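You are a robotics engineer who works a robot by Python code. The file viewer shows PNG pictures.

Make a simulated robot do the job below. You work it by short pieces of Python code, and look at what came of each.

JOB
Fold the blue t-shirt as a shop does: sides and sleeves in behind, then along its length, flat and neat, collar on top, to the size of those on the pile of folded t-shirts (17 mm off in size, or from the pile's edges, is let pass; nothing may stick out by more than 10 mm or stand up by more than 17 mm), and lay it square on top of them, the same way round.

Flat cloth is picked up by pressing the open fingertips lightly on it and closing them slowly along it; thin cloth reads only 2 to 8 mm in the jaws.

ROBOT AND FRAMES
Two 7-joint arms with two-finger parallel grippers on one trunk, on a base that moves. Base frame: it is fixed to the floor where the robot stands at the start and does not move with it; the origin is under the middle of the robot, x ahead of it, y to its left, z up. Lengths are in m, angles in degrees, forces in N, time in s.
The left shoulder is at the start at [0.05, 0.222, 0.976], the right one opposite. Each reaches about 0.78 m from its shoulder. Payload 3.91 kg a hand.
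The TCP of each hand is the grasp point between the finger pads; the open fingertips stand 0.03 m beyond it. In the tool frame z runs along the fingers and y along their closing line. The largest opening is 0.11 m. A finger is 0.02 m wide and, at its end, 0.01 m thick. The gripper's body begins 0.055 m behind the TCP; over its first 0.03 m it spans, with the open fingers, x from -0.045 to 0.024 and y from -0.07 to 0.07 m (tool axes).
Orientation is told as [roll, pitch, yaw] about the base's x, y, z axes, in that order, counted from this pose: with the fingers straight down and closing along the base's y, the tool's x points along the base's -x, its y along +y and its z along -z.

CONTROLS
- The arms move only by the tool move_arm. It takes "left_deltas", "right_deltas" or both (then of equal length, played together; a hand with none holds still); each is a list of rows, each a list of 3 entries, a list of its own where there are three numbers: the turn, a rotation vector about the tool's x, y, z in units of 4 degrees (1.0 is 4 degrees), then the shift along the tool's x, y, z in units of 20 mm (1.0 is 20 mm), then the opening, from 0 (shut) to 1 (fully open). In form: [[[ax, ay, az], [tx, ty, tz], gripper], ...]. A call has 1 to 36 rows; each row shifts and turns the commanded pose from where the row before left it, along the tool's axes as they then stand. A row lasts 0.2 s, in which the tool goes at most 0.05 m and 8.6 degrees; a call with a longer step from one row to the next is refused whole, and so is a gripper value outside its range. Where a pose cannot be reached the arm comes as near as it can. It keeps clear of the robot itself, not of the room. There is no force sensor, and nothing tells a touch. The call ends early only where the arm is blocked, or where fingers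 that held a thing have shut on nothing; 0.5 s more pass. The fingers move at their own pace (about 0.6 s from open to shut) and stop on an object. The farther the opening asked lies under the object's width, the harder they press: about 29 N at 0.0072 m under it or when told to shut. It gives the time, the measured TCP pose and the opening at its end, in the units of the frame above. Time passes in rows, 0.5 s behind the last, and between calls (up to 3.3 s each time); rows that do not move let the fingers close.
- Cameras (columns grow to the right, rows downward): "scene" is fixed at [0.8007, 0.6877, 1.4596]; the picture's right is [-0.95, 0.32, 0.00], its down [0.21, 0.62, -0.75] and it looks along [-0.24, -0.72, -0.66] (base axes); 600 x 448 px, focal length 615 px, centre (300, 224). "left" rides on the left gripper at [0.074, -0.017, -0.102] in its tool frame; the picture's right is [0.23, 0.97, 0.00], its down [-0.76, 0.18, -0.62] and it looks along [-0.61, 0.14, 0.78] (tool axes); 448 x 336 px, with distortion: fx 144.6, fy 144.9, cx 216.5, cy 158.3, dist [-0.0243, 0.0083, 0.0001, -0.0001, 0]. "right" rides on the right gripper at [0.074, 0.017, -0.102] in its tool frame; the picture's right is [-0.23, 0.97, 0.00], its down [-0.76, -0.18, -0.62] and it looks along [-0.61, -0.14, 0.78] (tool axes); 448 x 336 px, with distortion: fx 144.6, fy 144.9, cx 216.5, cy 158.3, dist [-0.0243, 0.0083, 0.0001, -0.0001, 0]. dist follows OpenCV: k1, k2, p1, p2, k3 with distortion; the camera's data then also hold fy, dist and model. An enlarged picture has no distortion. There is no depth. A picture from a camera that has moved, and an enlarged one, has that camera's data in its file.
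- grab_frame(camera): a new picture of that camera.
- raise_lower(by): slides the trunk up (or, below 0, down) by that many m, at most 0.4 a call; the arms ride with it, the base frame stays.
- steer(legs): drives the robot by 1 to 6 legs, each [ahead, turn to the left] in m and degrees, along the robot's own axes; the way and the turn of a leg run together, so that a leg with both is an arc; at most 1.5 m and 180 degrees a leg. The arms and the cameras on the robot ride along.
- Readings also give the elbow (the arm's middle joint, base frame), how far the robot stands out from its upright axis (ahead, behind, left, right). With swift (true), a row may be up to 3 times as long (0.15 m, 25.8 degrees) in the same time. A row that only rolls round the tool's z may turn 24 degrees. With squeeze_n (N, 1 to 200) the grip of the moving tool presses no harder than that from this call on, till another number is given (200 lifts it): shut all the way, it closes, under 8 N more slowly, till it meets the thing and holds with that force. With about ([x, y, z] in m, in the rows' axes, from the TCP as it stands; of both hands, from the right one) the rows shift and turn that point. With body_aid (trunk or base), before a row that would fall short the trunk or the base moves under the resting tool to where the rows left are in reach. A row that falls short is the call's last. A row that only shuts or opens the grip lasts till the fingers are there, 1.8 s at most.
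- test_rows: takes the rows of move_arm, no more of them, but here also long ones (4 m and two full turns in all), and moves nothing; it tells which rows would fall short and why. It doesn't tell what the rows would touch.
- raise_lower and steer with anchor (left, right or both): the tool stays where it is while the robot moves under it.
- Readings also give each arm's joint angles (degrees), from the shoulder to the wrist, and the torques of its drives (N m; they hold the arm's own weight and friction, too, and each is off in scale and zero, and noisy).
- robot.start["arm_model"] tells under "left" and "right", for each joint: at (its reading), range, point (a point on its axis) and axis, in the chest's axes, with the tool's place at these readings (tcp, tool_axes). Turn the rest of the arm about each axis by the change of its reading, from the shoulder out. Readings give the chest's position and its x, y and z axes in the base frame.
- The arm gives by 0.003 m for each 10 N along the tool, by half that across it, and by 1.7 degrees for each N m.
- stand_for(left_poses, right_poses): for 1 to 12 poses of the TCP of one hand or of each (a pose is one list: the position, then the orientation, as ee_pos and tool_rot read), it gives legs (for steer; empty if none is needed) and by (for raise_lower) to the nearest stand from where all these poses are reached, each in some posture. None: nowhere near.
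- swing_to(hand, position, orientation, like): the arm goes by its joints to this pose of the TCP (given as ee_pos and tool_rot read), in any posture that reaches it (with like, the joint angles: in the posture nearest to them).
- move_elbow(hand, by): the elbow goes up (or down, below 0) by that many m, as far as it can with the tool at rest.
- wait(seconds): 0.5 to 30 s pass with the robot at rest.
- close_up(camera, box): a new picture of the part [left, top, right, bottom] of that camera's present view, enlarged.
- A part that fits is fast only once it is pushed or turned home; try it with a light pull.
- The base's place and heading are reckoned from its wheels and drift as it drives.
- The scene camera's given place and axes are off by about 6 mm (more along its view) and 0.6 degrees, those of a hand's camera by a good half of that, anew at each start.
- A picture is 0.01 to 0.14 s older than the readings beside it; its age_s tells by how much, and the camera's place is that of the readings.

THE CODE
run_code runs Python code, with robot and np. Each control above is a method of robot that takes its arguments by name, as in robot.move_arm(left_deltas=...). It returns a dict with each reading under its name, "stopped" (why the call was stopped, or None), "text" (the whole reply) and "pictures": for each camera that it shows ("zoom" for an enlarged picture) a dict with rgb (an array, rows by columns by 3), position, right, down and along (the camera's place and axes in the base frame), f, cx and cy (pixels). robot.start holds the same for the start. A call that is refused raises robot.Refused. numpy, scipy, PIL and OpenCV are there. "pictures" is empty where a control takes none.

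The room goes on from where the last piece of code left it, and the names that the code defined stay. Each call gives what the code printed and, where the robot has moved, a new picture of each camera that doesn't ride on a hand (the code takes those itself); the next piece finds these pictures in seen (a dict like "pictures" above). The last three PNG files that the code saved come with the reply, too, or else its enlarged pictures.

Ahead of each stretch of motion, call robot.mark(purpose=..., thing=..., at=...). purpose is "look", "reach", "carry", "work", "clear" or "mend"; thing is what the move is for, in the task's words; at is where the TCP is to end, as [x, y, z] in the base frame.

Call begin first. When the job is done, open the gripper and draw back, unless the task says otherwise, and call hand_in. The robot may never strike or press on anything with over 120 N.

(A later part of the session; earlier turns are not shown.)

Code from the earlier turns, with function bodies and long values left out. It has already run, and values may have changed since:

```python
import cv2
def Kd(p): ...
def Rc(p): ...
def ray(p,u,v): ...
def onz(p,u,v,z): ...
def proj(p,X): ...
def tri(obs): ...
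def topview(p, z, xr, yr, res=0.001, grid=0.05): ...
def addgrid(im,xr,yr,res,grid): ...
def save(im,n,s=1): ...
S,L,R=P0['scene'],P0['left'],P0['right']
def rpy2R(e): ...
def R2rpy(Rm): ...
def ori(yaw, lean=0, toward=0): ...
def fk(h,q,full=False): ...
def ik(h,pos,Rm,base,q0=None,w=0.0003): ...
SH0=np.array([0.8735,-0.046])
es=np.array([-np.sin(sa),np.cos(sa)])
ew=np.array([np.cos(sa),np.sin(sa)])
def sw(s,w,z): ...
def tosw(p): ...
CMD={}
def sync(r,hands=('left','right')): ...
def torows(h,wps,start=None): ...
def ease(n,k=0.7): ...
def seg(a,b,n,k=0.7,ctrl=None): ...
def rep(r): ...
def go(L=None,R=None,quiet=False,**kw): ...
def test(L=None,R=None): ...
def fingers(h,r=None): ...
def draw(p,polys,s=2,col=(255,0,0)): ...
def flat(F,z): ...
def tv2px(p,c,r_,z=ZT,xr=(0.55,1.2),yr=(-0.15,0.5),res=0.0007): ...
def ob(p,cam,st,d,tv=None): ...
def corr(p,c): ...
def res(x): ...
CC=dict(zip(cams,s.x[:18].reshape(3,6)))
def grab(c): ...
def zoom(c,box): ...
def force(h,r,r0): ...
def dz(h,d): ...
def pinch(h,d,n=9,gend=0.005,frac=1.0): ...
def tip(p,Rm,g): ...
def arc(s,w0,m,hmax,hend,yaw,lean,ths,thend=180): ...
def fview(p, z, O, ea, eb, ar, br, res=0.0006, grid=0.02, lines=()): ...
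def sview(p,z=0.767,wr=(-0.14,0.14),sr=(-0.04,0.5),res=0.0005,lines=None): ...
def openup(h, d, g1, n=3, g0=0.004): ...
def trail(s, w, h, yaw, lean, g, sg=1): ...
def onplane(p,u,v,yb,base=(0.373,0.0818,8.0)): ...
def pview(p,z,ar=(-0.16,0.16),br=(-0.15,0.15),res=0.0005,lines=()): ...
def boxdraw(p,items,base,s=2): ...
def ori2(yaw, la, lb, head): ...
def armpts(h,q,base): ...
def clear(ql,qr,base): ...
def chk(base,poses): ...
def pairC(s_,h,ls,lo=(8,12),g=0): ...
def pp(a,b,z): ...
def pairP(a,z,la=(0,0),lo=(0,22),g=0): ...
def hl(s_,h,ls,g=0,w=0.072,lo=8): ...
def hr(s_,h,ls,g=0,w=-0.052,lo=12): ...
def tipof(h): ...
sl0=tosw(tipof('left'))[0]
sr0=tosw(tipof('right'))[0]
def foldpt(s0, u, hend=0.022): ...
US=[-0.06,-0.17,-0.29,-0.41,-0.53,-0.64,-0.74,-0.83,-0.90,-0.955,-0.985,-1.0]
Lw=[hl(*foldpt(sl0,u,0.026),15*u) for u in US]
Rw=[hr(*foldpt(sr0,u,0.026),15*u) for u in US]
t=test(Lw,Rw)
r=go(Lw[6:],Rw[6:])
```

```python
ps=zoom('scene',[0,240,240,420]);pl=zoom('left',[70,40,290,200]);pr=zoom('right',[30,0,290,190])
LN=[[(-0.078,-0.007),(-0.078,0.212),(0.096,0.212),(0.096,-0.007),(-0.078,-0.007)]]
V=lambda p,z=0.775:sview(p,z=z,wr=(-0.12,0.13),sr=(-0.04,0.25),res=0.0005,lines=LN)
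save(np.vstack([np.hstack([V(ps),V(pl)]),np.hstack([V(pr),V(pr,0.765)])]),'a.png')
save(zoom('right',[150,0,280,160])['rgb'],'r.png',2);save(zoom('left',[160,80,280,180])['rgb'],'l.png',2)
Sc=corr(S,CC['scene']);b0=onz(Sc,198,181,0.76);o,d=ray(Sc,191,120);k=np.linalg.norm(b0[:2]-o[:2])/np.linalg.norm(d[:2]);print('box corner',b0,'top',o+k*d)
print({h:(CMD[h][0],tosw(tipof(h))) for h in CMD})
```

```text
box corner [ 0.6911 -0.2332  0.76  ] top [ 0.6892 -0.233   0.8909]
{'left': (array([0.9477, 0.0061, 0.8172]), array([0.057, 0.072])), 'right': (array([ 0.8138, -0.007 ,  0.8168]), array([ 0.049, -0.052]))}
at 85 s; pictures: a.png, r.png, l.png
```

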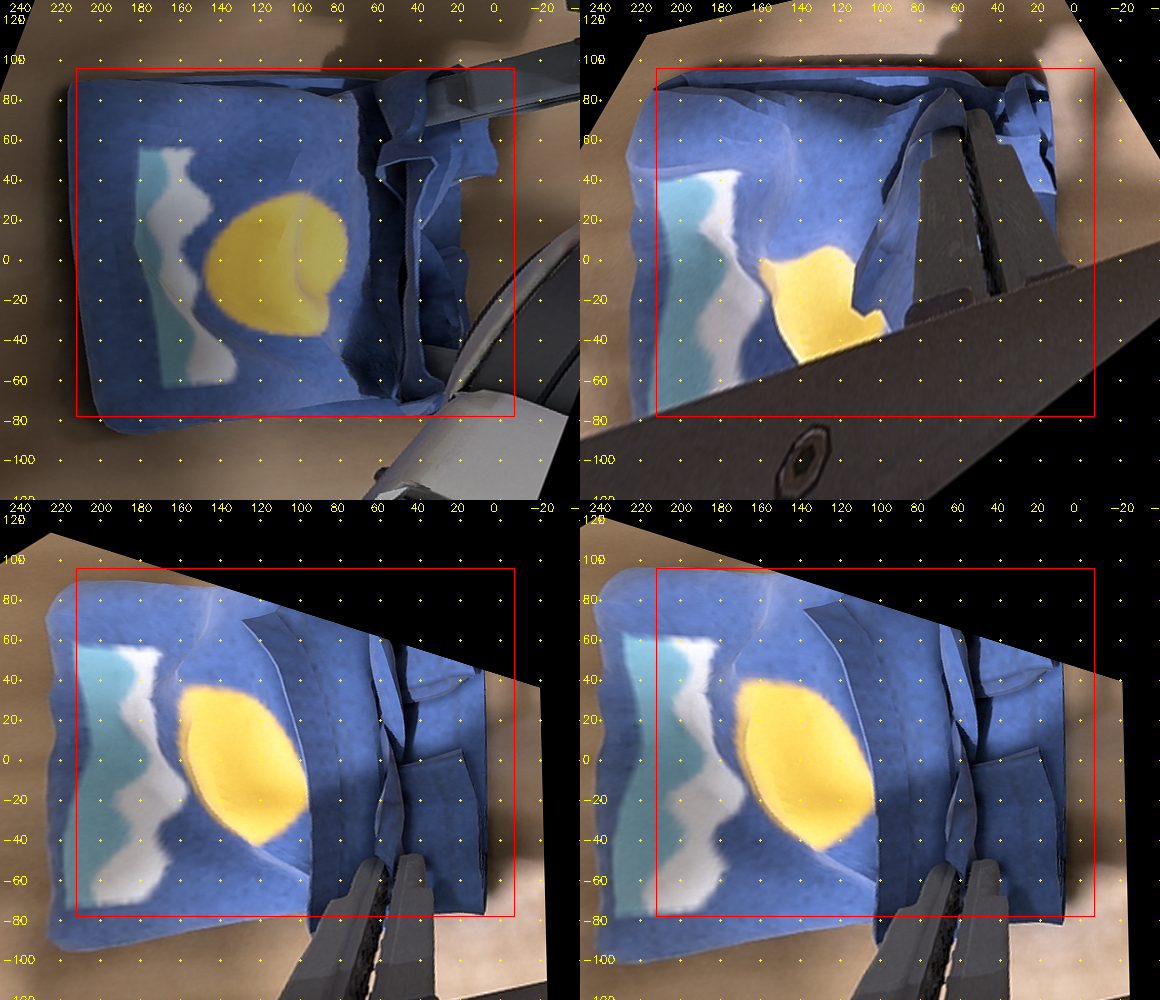

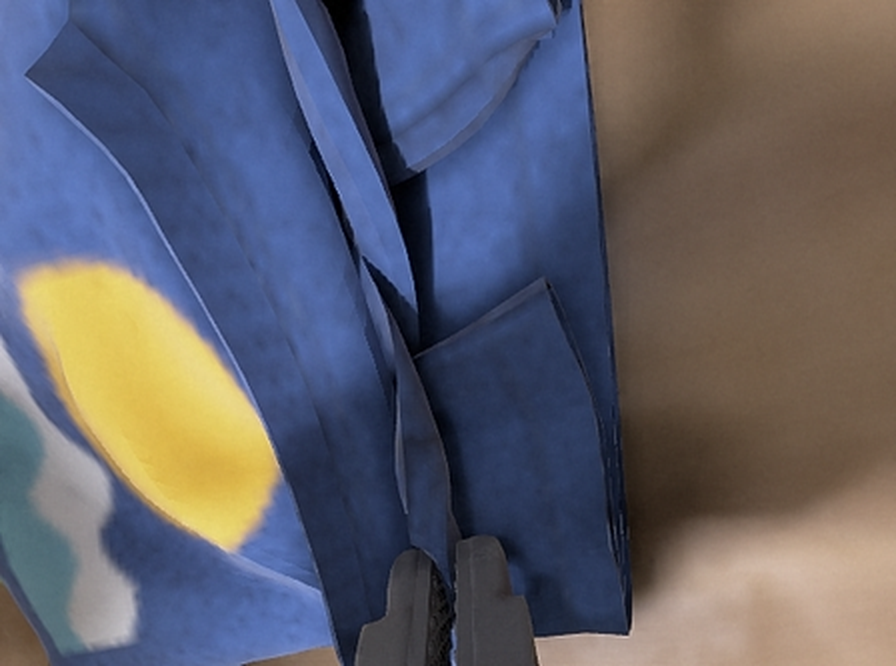

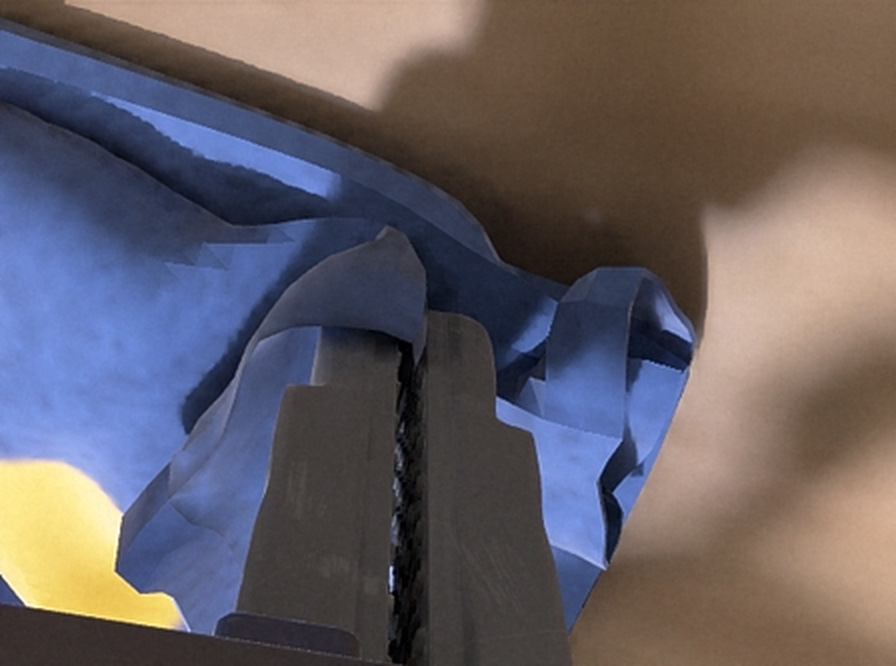

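```python
P=[(0.000,0.027,-13,0.012),(-0.004,0.027,-11,0.018),(-0.012,0.027,-8,0.02),(-0.021,0.027,-5,0.02),(-0.030,0.027,-2,0.02),(-0.038,0.028,1,0.02),(-0.044,0.031,3,0.02)]
Lw=[hl(0.059+d-g/2,h,l,g) for d,h,l,g in P];Rw=[hr(0.051+d-g/2,h,l,g) for d,h,l,g in P]
t=test(Lw,Rw)
if 'every row is in reach' in t['text']:
    r=go(Lw,Rw)
    save(zoom('left',[70,40,290,200])['rgb'],'l.png',2);save(zoom('right',[50,0,290,190])['rgb'],'r.png',2);save(zoom('scene',[0,240,240,420])['rgb'],'c.png',1.5)
```

```text
every row is in reach
left [0.9496, -0.0365, 0.8233] [2.9, -7.9, -178.0] gap 0.0186 err mm [0.2 0.  0.1] 
    q [107.2, -13.3, -114.7, 51.7, -50.1, 80.4, 62.2] tq [20.22, 2.3, 5.21, -1.93, 0.26, -0.12, 0.07] elb [0.824, 0.216, 1.054]
right [0.8157, -0.0497, 0.8229] [3.1, 11.8, -177.5] gap 0.0184 err mm [ 0.3 -0.   0.1] 
    q [100.1, 43.4, -92.7, 134.7, -93.9, 90.0, 85.8] tq [12.1, -1.55, 5.04, -0.48, -0.12, 0.1, -0.07] elb [0.746, -0.328, 1.017]
t 86.7 base [0.4953, 0.1023, -3.4] chest [0.4921, 0.0985, 0.9774]
at 87 s; pictures: scene, l.png, r.png, c.png
```

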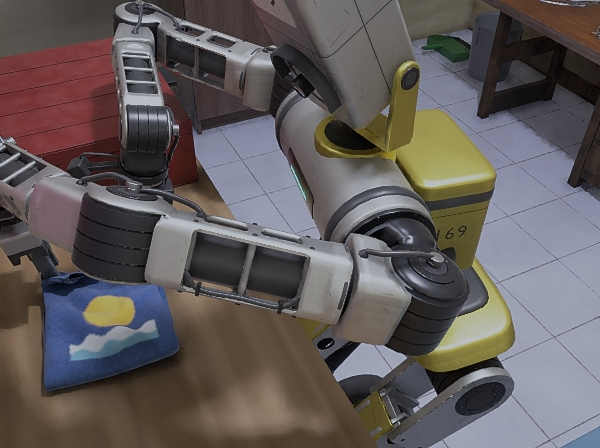

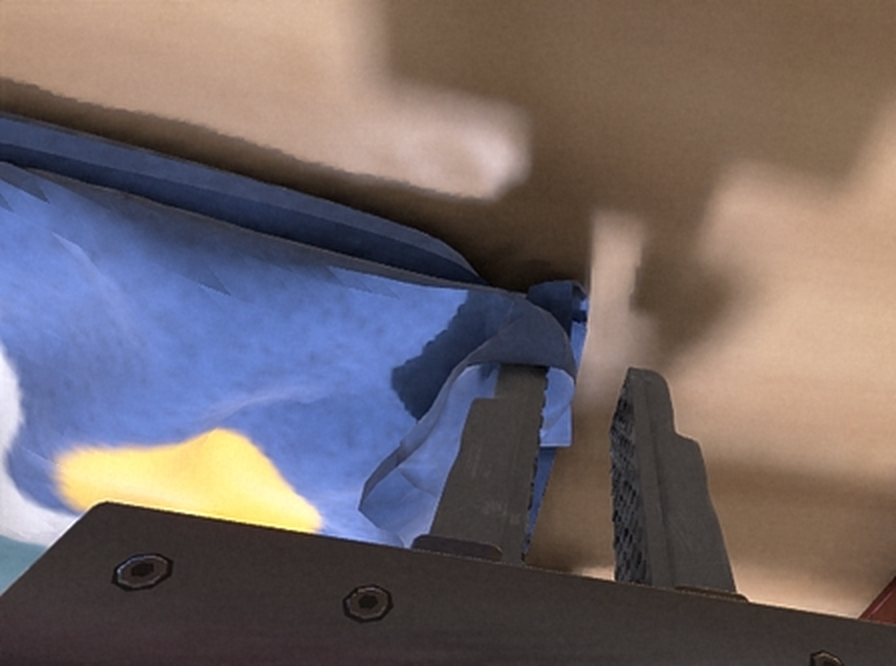

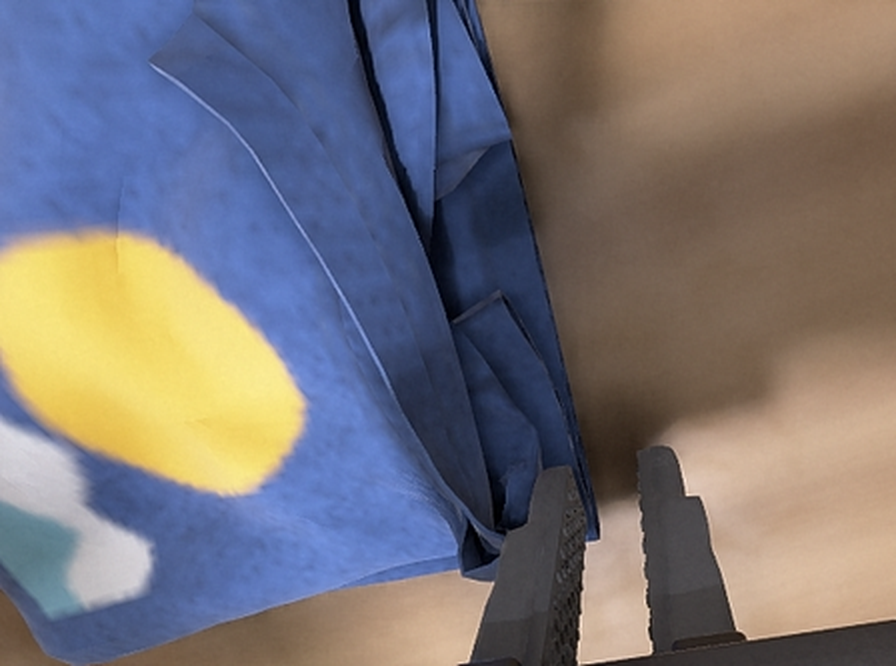

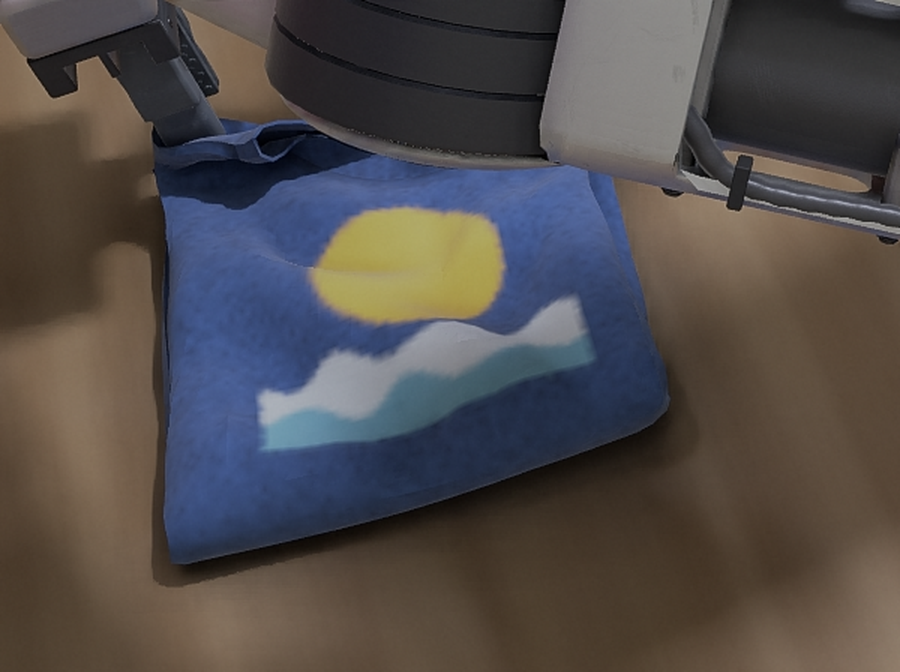

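```python
ps=zoom('scene',[0,240,240,420]);pl=zoom('left',[20,30,290,200]);pr=zoom('right',[0,0,290,200])
save(np.vstack([np.hstack([V(ps),V(pl)]),np.hstack([V(pr),V(pr,0.785)])]),'a.png')
save(zoom('right',[140,40,250,175])['rgb'],'r.png',2);save(zoom('left',[150,90,250,180])['rgb'],'l.png',2)
```

```text
at 87 s; pictures: a.png, r.png, l.png
```

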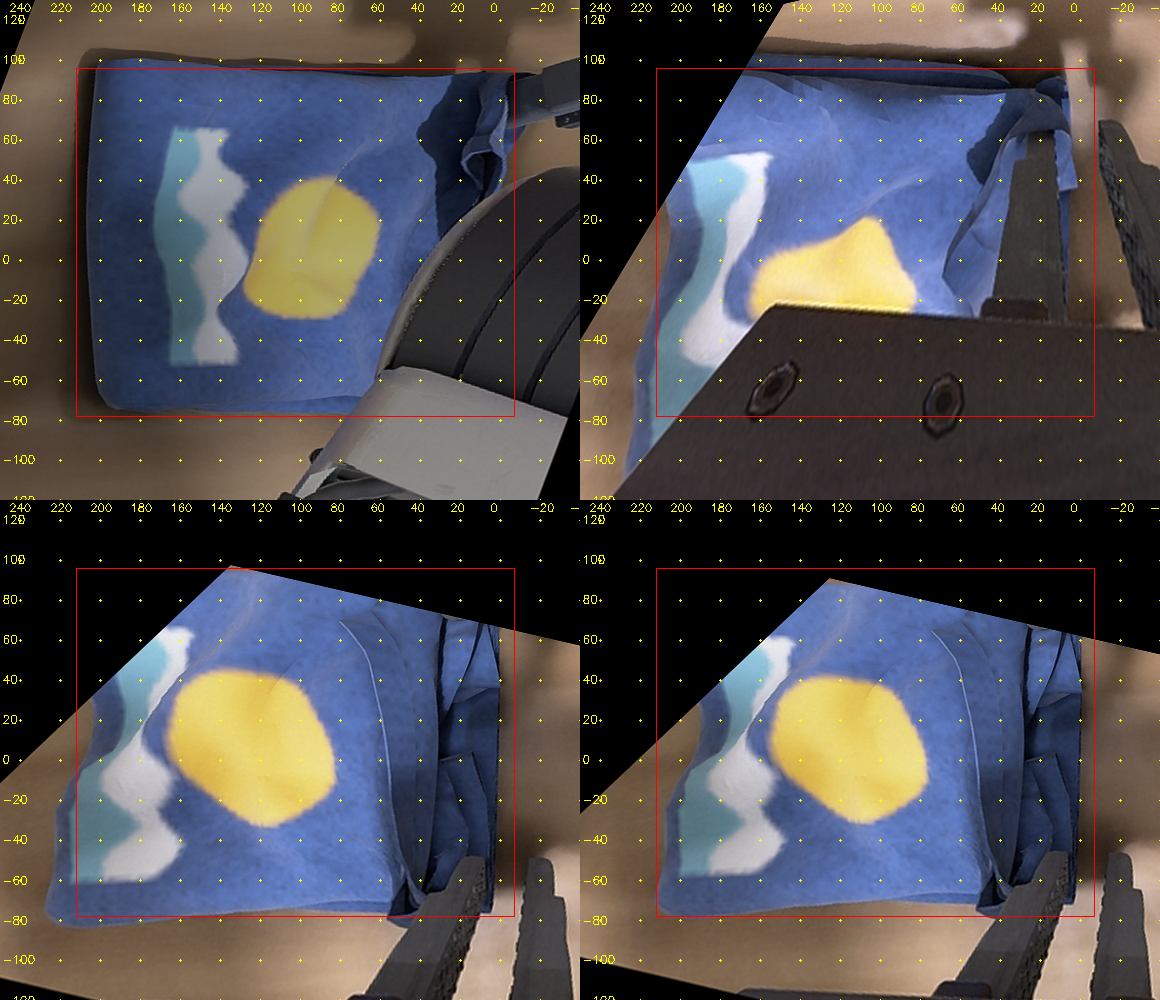

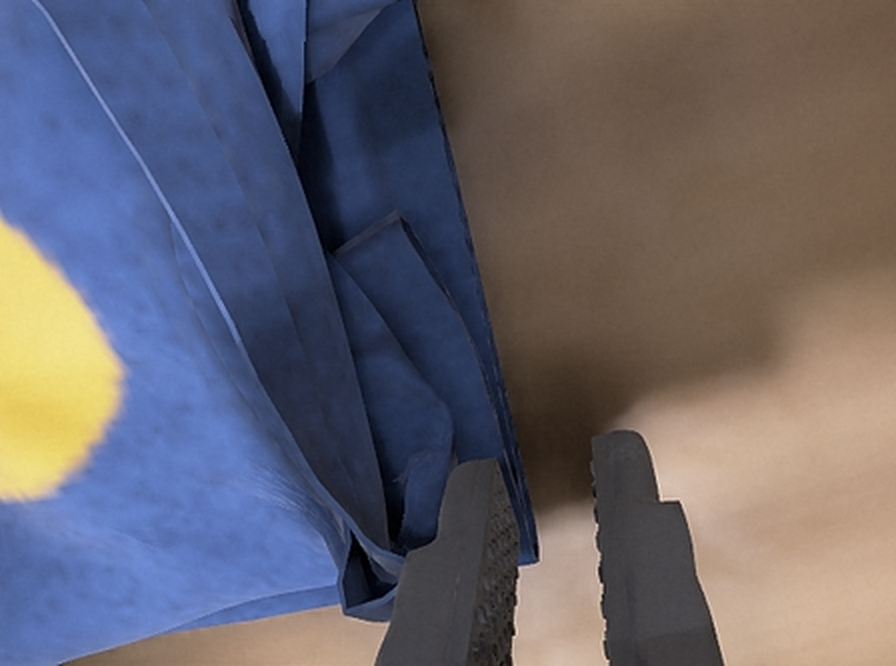

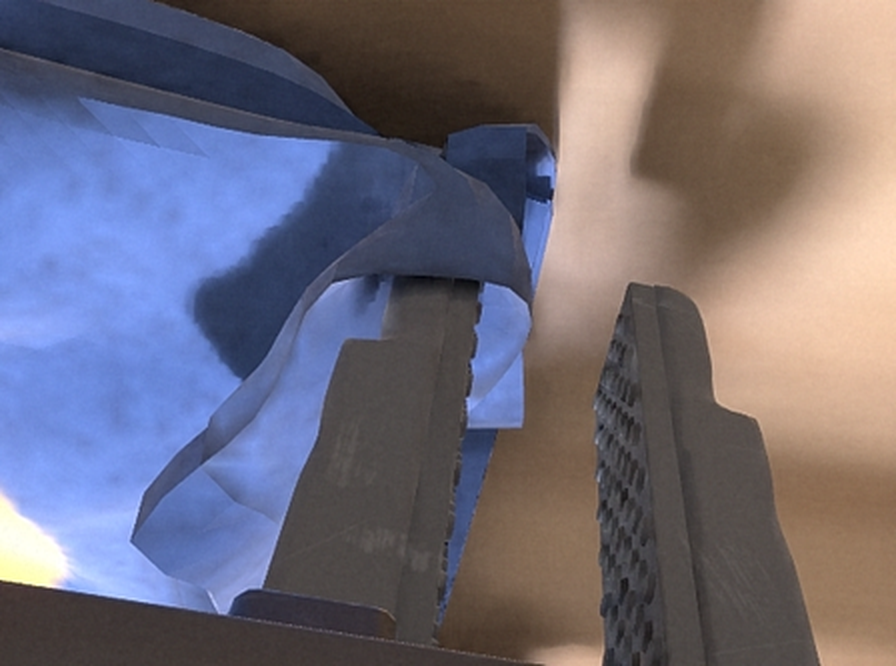

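```python
robot.mark(purpose="clear",thing="collar of the blue t-shirt",at=sw(0.0,0.072,0.87).tolist())
P=[(0.0,0.036),(-0.002,0.046),(-0.004,0.058),(-0.005,0.070),(-0.005,0.080)]
Lw=[hl(0.005+d,h,3,0.02) for d,h in P];Rw=[hr(-0.003+d,h,3,0.02) for d,h in P]
t=test(Lw,Rw)
if 'every row is in reach' in t['text']:
    r=go(Lw,Rw)
    pl=zoom('left',[70,30,290,200]);pr=zoom('right',[50,0,290,190]);ps=zoom('scene',[0,240,240,420])
    save(pl['rgb'],'l.png',2);save(pr['rgb'],'r.png',2);save(ps['rgb'],'c.png',1.5)
```

```text
every row is in reach
left [0.9496, -0.0414, 0.8725] [2.9, -7.9, -178.0] gap 0.0186 err mm [0.  0.1 0.3] 
    q [111.1, -14.7, -111.8, 47.1, -48.3, 86.7, 61.3] tq [20.1, 2.13, 4.97, -2.31, 0.42, 0.01, -0.03] elb [0.815, 0.209, 1.072]
right [0.8156, -0.0544, 0.8722] [3.0, 11.8, -177.5] gap 0.0184 err mm [0.  0.3 0.4] 
    q [105.4, 44.3, -86.8, 132.8, -84.6, 94.3, 83.1] tq [11.51, -1.99, 4.95, -1.06, -0.21, 0.0, -0.03] elb [0.737, -0.331, 1.039]
t 88.3 base [0.4953, 0.1023, -3.4] chest [0.4921, 0.0985, 0.9774]
at 88 s; pictures: scene, l.png, r.png, c.png
```

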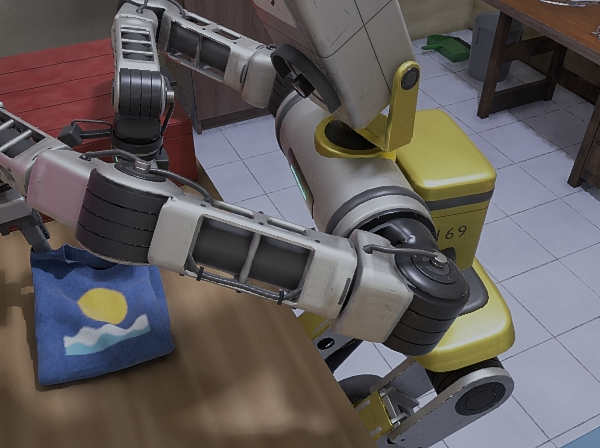

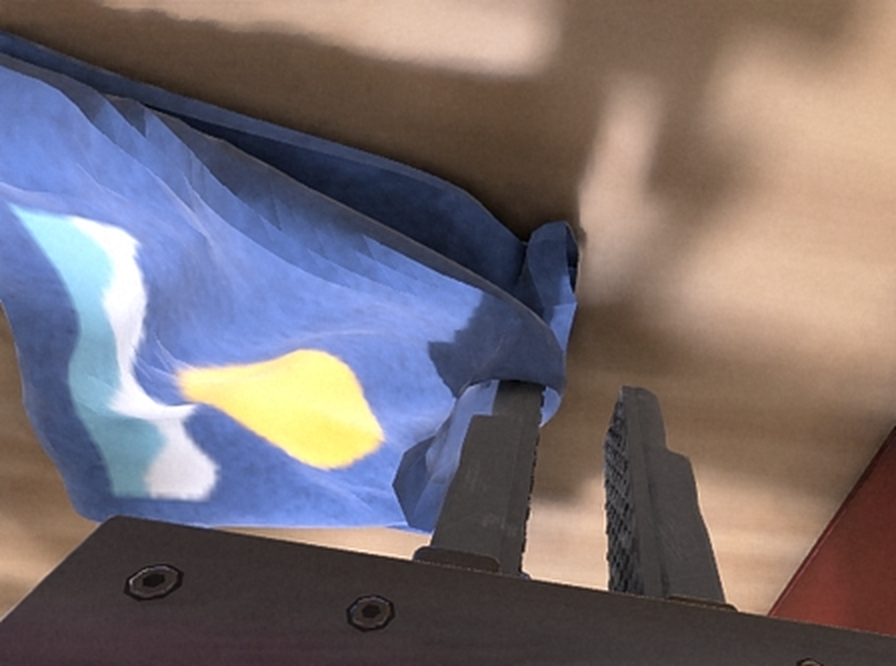

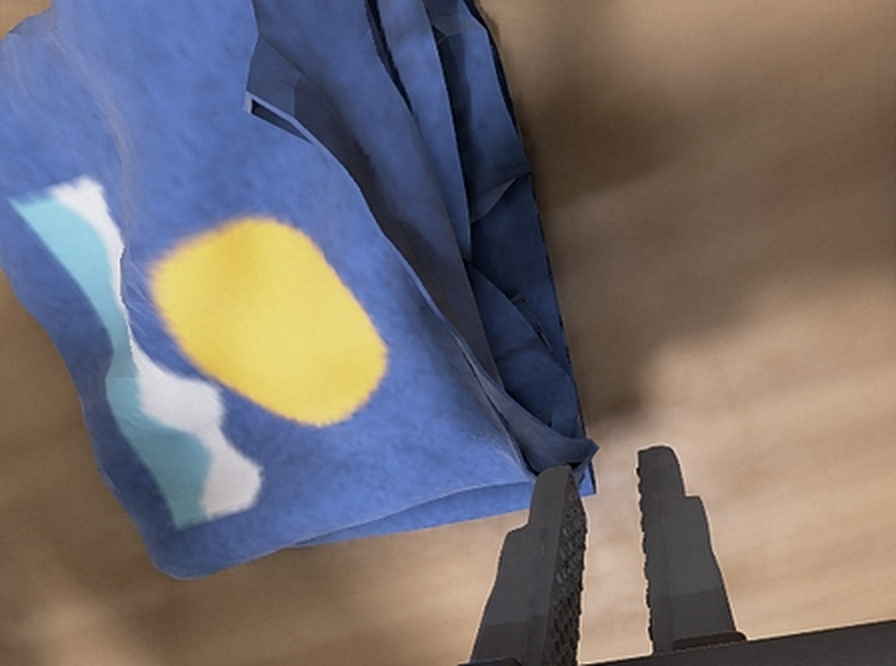

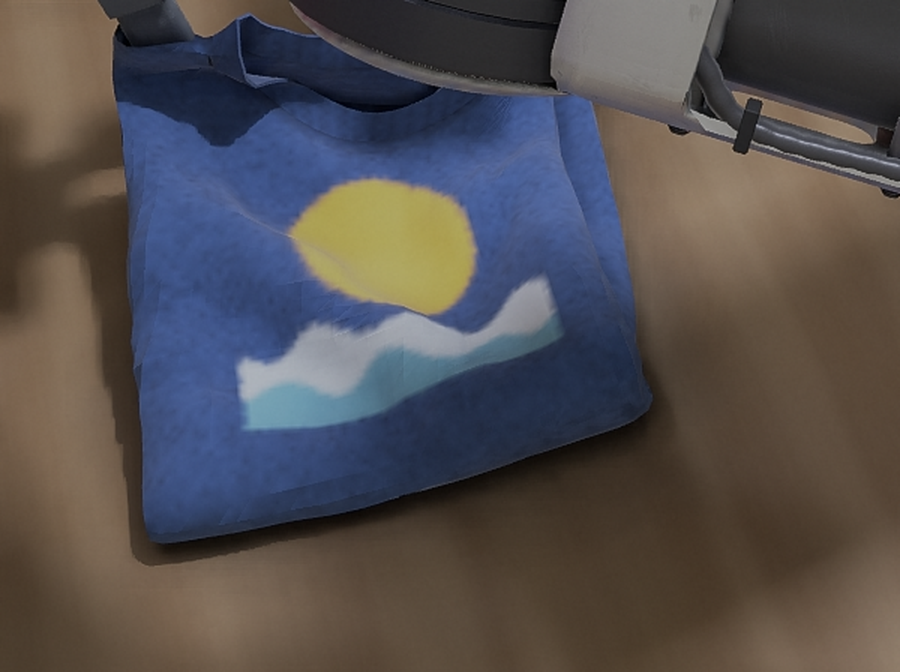

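```python
save(zoom('left',[165,100,240,175])['rgb'],'l.png',2);save(zoom('scene',[15,225,115,300])['rgb'],'c.png',1.5)
pl=zoom('left',[20,30,290,200]);pr=zoom('right',[0,0,290,200])
save(np.vstack([np.hstack([V(ps),V(pl)]),np.hstack([V(pr),V(pr,0.785)])]),'a.png')
```

```text
at 89 s; pictures: l.png, c.png, a.png
```

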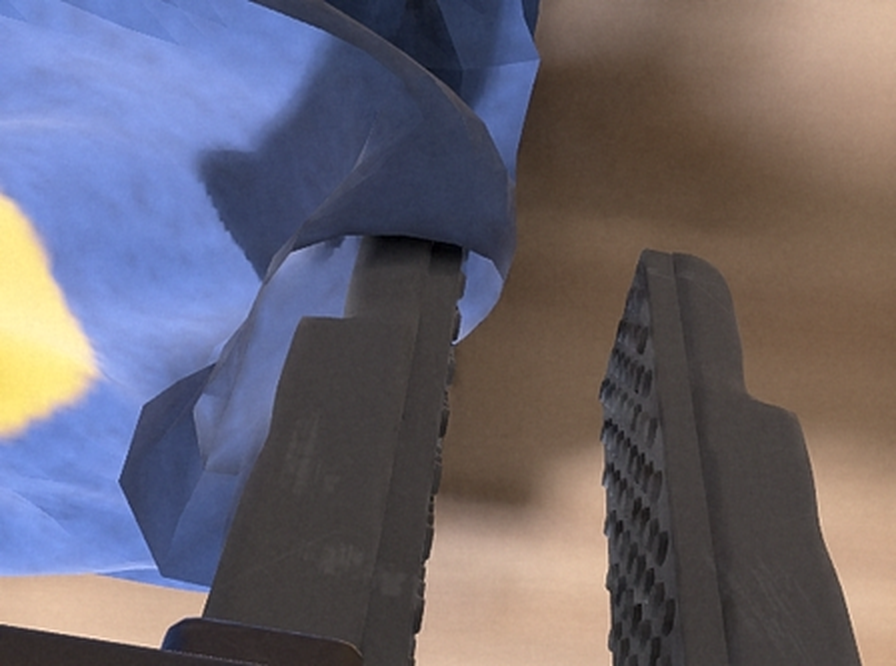

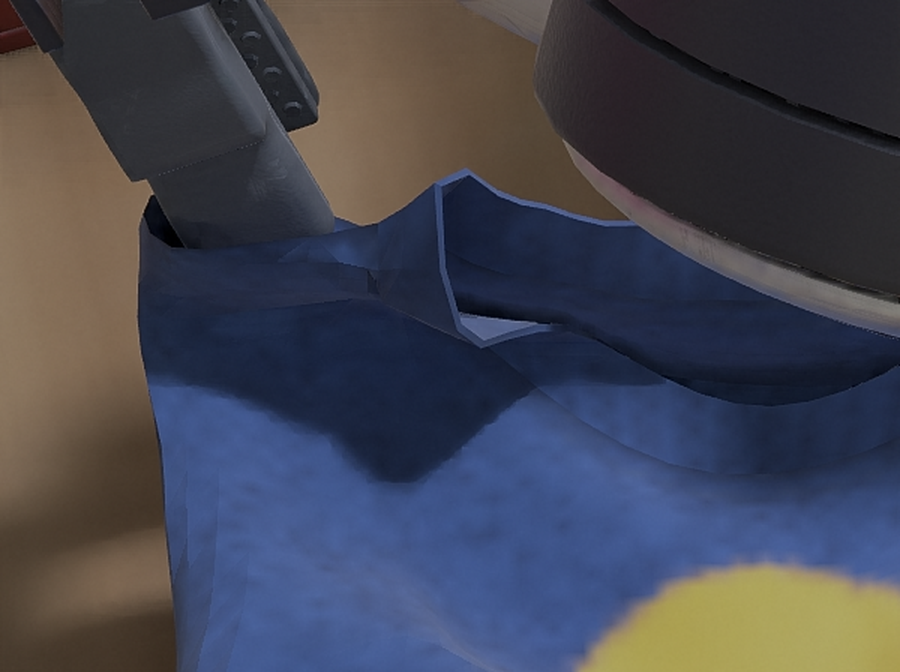

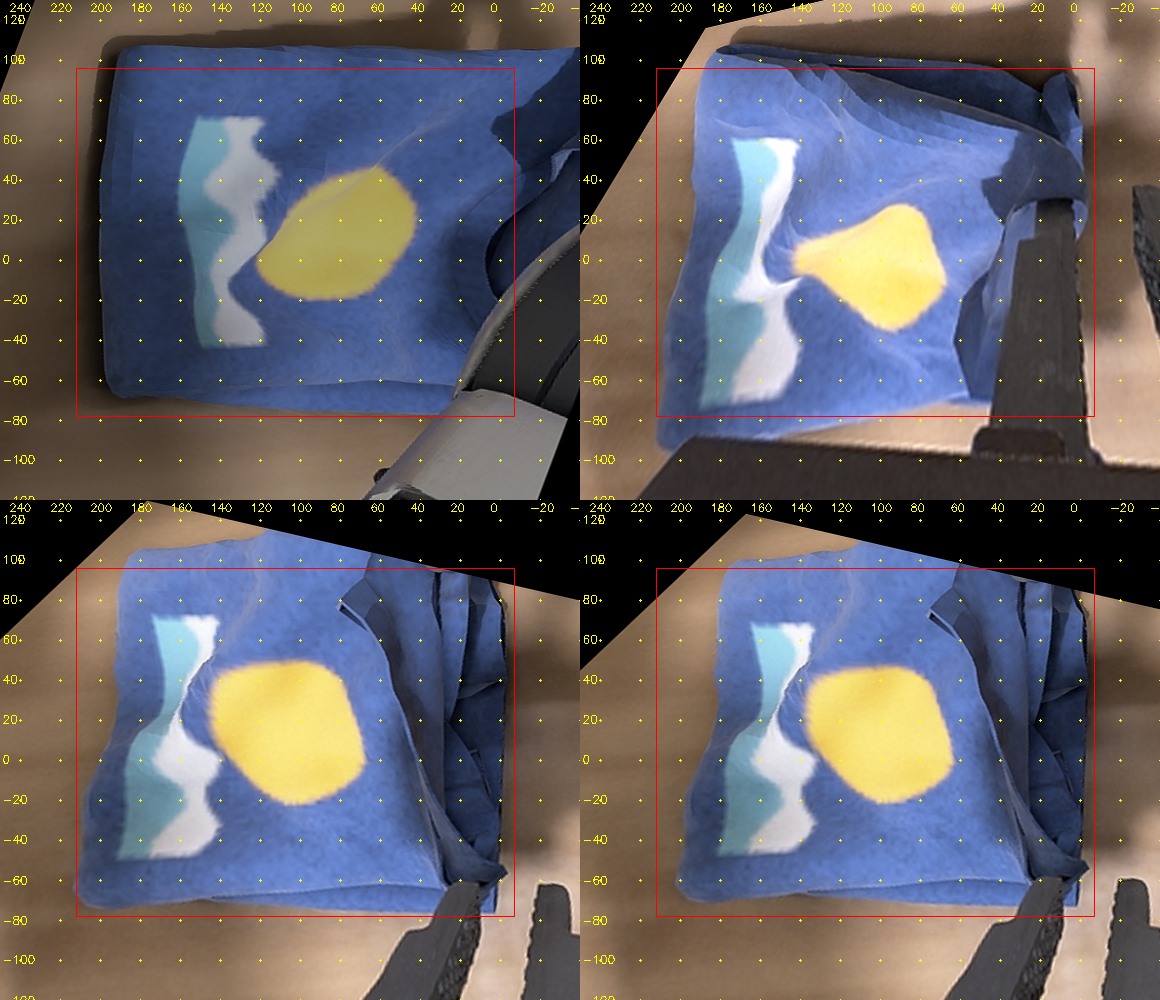

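```python
robot.mark(purpose="mend",thing="far shoulder of the blue t-shirt, caught on a finger",at=sw(0.035,0.072,0.87).tolist())
P=[(0.004,0.079,1),(0.012,0.078,-2),(0.021,0.077,-5),(0.030,0.077,-8),(0.037,0.077,-10)]
Lw=[hl(d,h,l,0.02) for d,h,l in P];Rw=[hr(d-0.004,0.08,l*0.3,0.02) for d,h,l in P]
t=test(Lw,Rw)
if 'every row is in reach' in t['text']:
    r=go(Lw,Rw)
    pl=zoom('left',[70,30,290,200]);pr=zoom('right',[50,0,290,190]);ps=zoom('scene',[0,220,240,400])
    save(pl['rgb'],'l.png',2);save(pr['rgb'],'r.png',2);save(ps['rgb'],'c.png',1.5)
```

```text
every row is in reach
left [0.9485, -0.0104, 0.8696] [-9.9, -8.0, -177.1] gap 0.0184 err mm [0.1 0.9 0.8] 
    q [111.3, -18.2, -116.0, 43.0, -50.2, 97.0, 60.0] tq [18.57, 2.39, 3.94, -2.51, 0.19, 0.1, 0.0] elb [0.809, 0.193, 1.071]
right [0.8142, -0.0166, 0.8725] [-2.9, 11.9, -178.3] gap 0.0184 err mm [0.1 0.2 0.7] 
    q [104.3, 39.9, -85.8, 131.6, -84.6, 89.2, 87.1] tq [11.09, -0.34, 4.85, -0.75, -0.26, -0.14, -0.03] elb [0.753, -0.314, 1.039]
t 90.7 base [0.4953, 0.1023, -3.4] chest [0.4921, 0.0984, 0.9783]
at 91 s; pictures: scene, l.png, r.png, c.png
```

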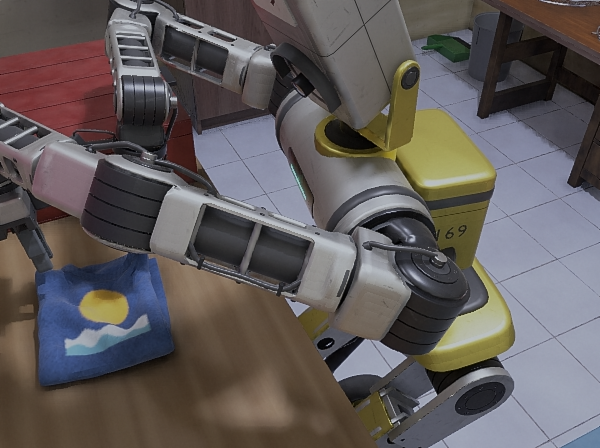

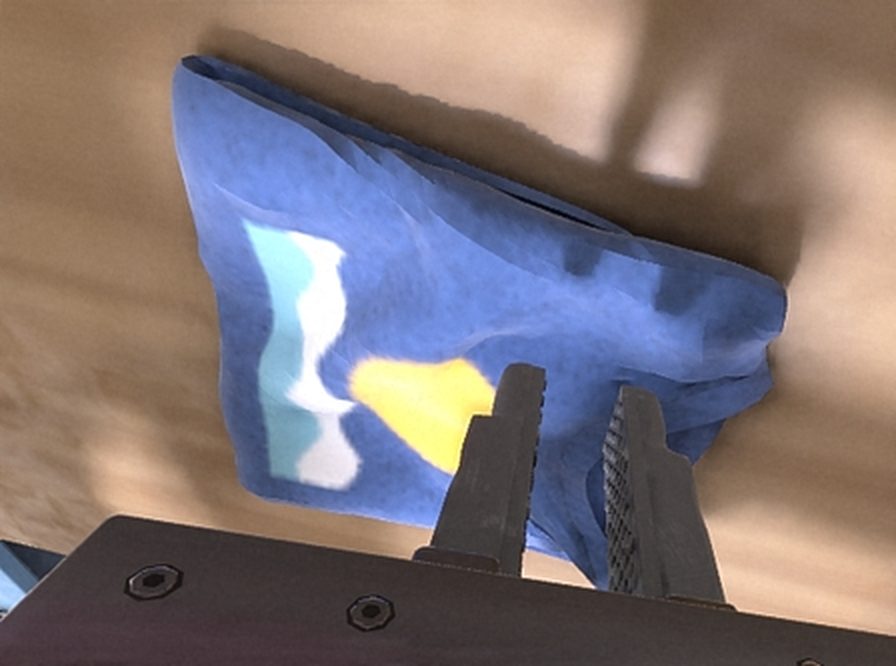

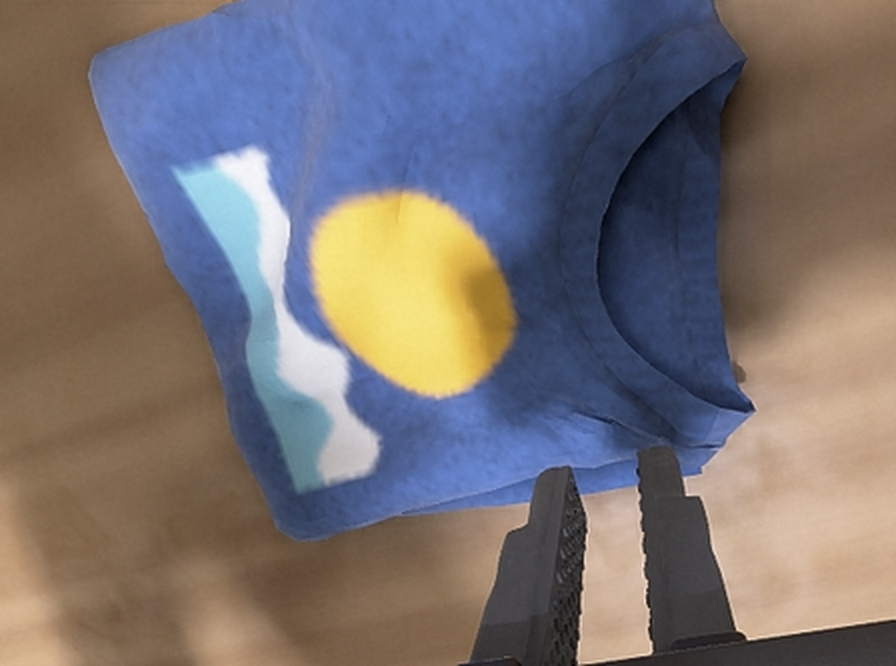

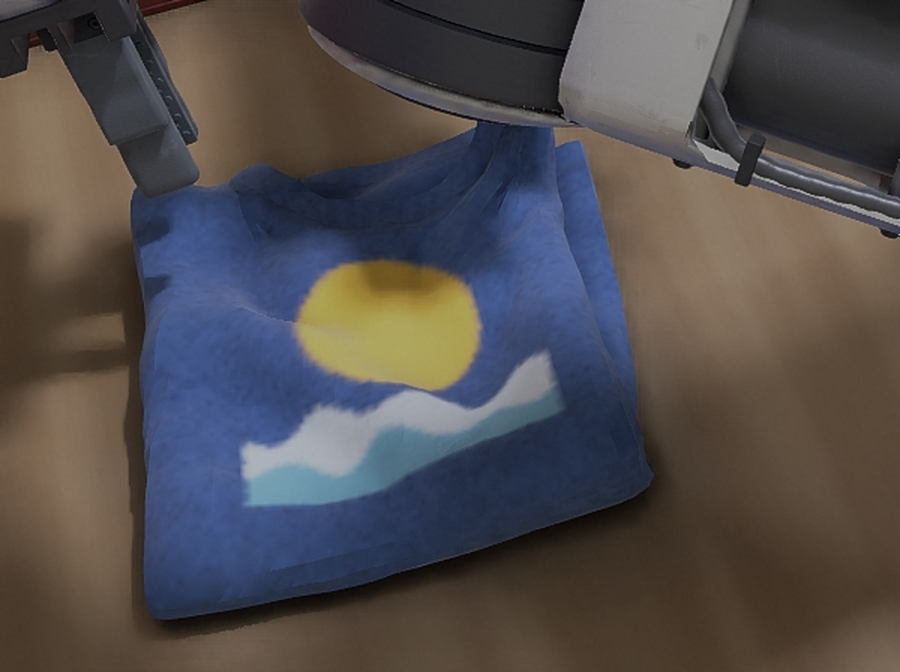

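```python
ps=zoom('scene',[10,235,210,400]);pl=zoom('left',[100,30,300,195]);pr=zoom('right',[60,0,290,170])
V=lambda p,z=0.775:sview(p,z=z,wr=(-0.12,0.13),sr=(-0.06,0.23),res=0.0005,lines=[[(-0.075,-0.022),(-0.075,0.197),(0.103,0.197),(0.103,-0.022),(-0.075,-0.022)]])
def hmap(pics,O,ea,eb,ar,br,z0,z1,res=0.001,win=17):
    zs=np.arange(z0,z1,0.001);A,B=np.meshgrid(np.arange(ar[1],ar[0],-res),np.arange(br[1],br[0],-res),indexing='ij');sc=[]
    G=[cv2.GaussianBlur(p['rgb'].astype(np.float32),(0,0),0.8) for p in pics]
    for z in zs:
        P=np.c_[np.array(O)[None,:2]+A.reshape(-1,1)*ea+B.reshape(-1,1)*eb,np.full(A.size,z)];I=[]
        for p,g in zip(pics,G):
            uv=(proj(p,P)-0.5).astype(np.float32);im=np.log(8+cv2.remap(g,uv[:,0].reshape(A.shape),uv[:,1].reshape(A.shape),cv2.INTER_LINEAR)).mean(2)
            im=im-cv2.GaussianBlur(im,(0,0),3);I.append(im/np.sqrt(cv2.GaussianBlur(im*im,(0,0),4)+1e-6))
        sc.append(np.mean([cv2.GaussianBlur(I[i]*I[j],(0,0),win/4) for i in range(len(I)) for j in range(i)],0))
    sc=np.array(sc);return zs[sc.argmax(0)],sc.max(0)
H,Q=hmap([pl,pr],SH0,ew,es,(-0.12,0.13),(-0.06,0.23),0.76,0.83)
im=cv2.applyColorMap(np.clip((H-0.76)/0.06*255,0,255).astype(np.uint8),cv2.COLORMAP_JET)[:,:,::-1].copy();im[Q<0.35]=0
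im=cv2.resize(im,(580,500),interpolation=cv2.INTER_NEAREST)
a,b,c=V(ps,0.785),V(pl,0.785),V(pr,0.785);im=cv2.resize(im,(a.shape[1],a.shape[0]))
save(np.vstack([np.hstack([a,b]),np.hstack([c,im])]),'a.png')
for i in range(30,200,15): print(round(0.13-i*0.001,3),[int(round((H[i,j]-0.76)*1000)) if Q[i,j]>0.35 else None for j in range(40,250,15)])
save(zoom('right',[180,80,270,160])['rgb'],'r.png',2)
```

```text
0.1 [None, None, None, 31, 25, 21, 11, 7, None, None, None, None, None, None]
0.085 [None, None, None, None, 64, 58, None, 34, 34, 26, 8, None, None, None]
0.07 [16, None, 27, 24, 24, None, None, None, 69, None, None, None, None, None]
0.055 [17, None, 30, 48, 26, None, None, None, None, None, 24, None, 62, None]
0.04 [21, 13, 25, None, 27, 39, 40, 31, None, None, None, None, None, 4]
0.025 [None, 11, 10, 29, 32, 60, None, None, None, 6, 29, None, None, None]
0.01 [None, 24, 27, 33, 59, 13, None, 32, None, 27, None, None, None, None]
-0.005 [57, 26, 27, None, 21, 51, None, 31, None, 31, 30, 29, None, None]
-0.02 [10, 27, 25, 22, 28, 19, 23, None, 69, 14, None, 27, None, None]
-0.035 [15, 30, 30, None, 27, 22, None, None, None, None, 28, 29, 26, None]
-0.05 [57, 58, 37, 36, None, 38, 55, None, 52, 60, None, None, None, None]
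-0.065 [42, 60, 15, 34, 31, 31, None, None, None, None, None, 0, None, None]
at 91 s; pictures: a.png, r.png
```

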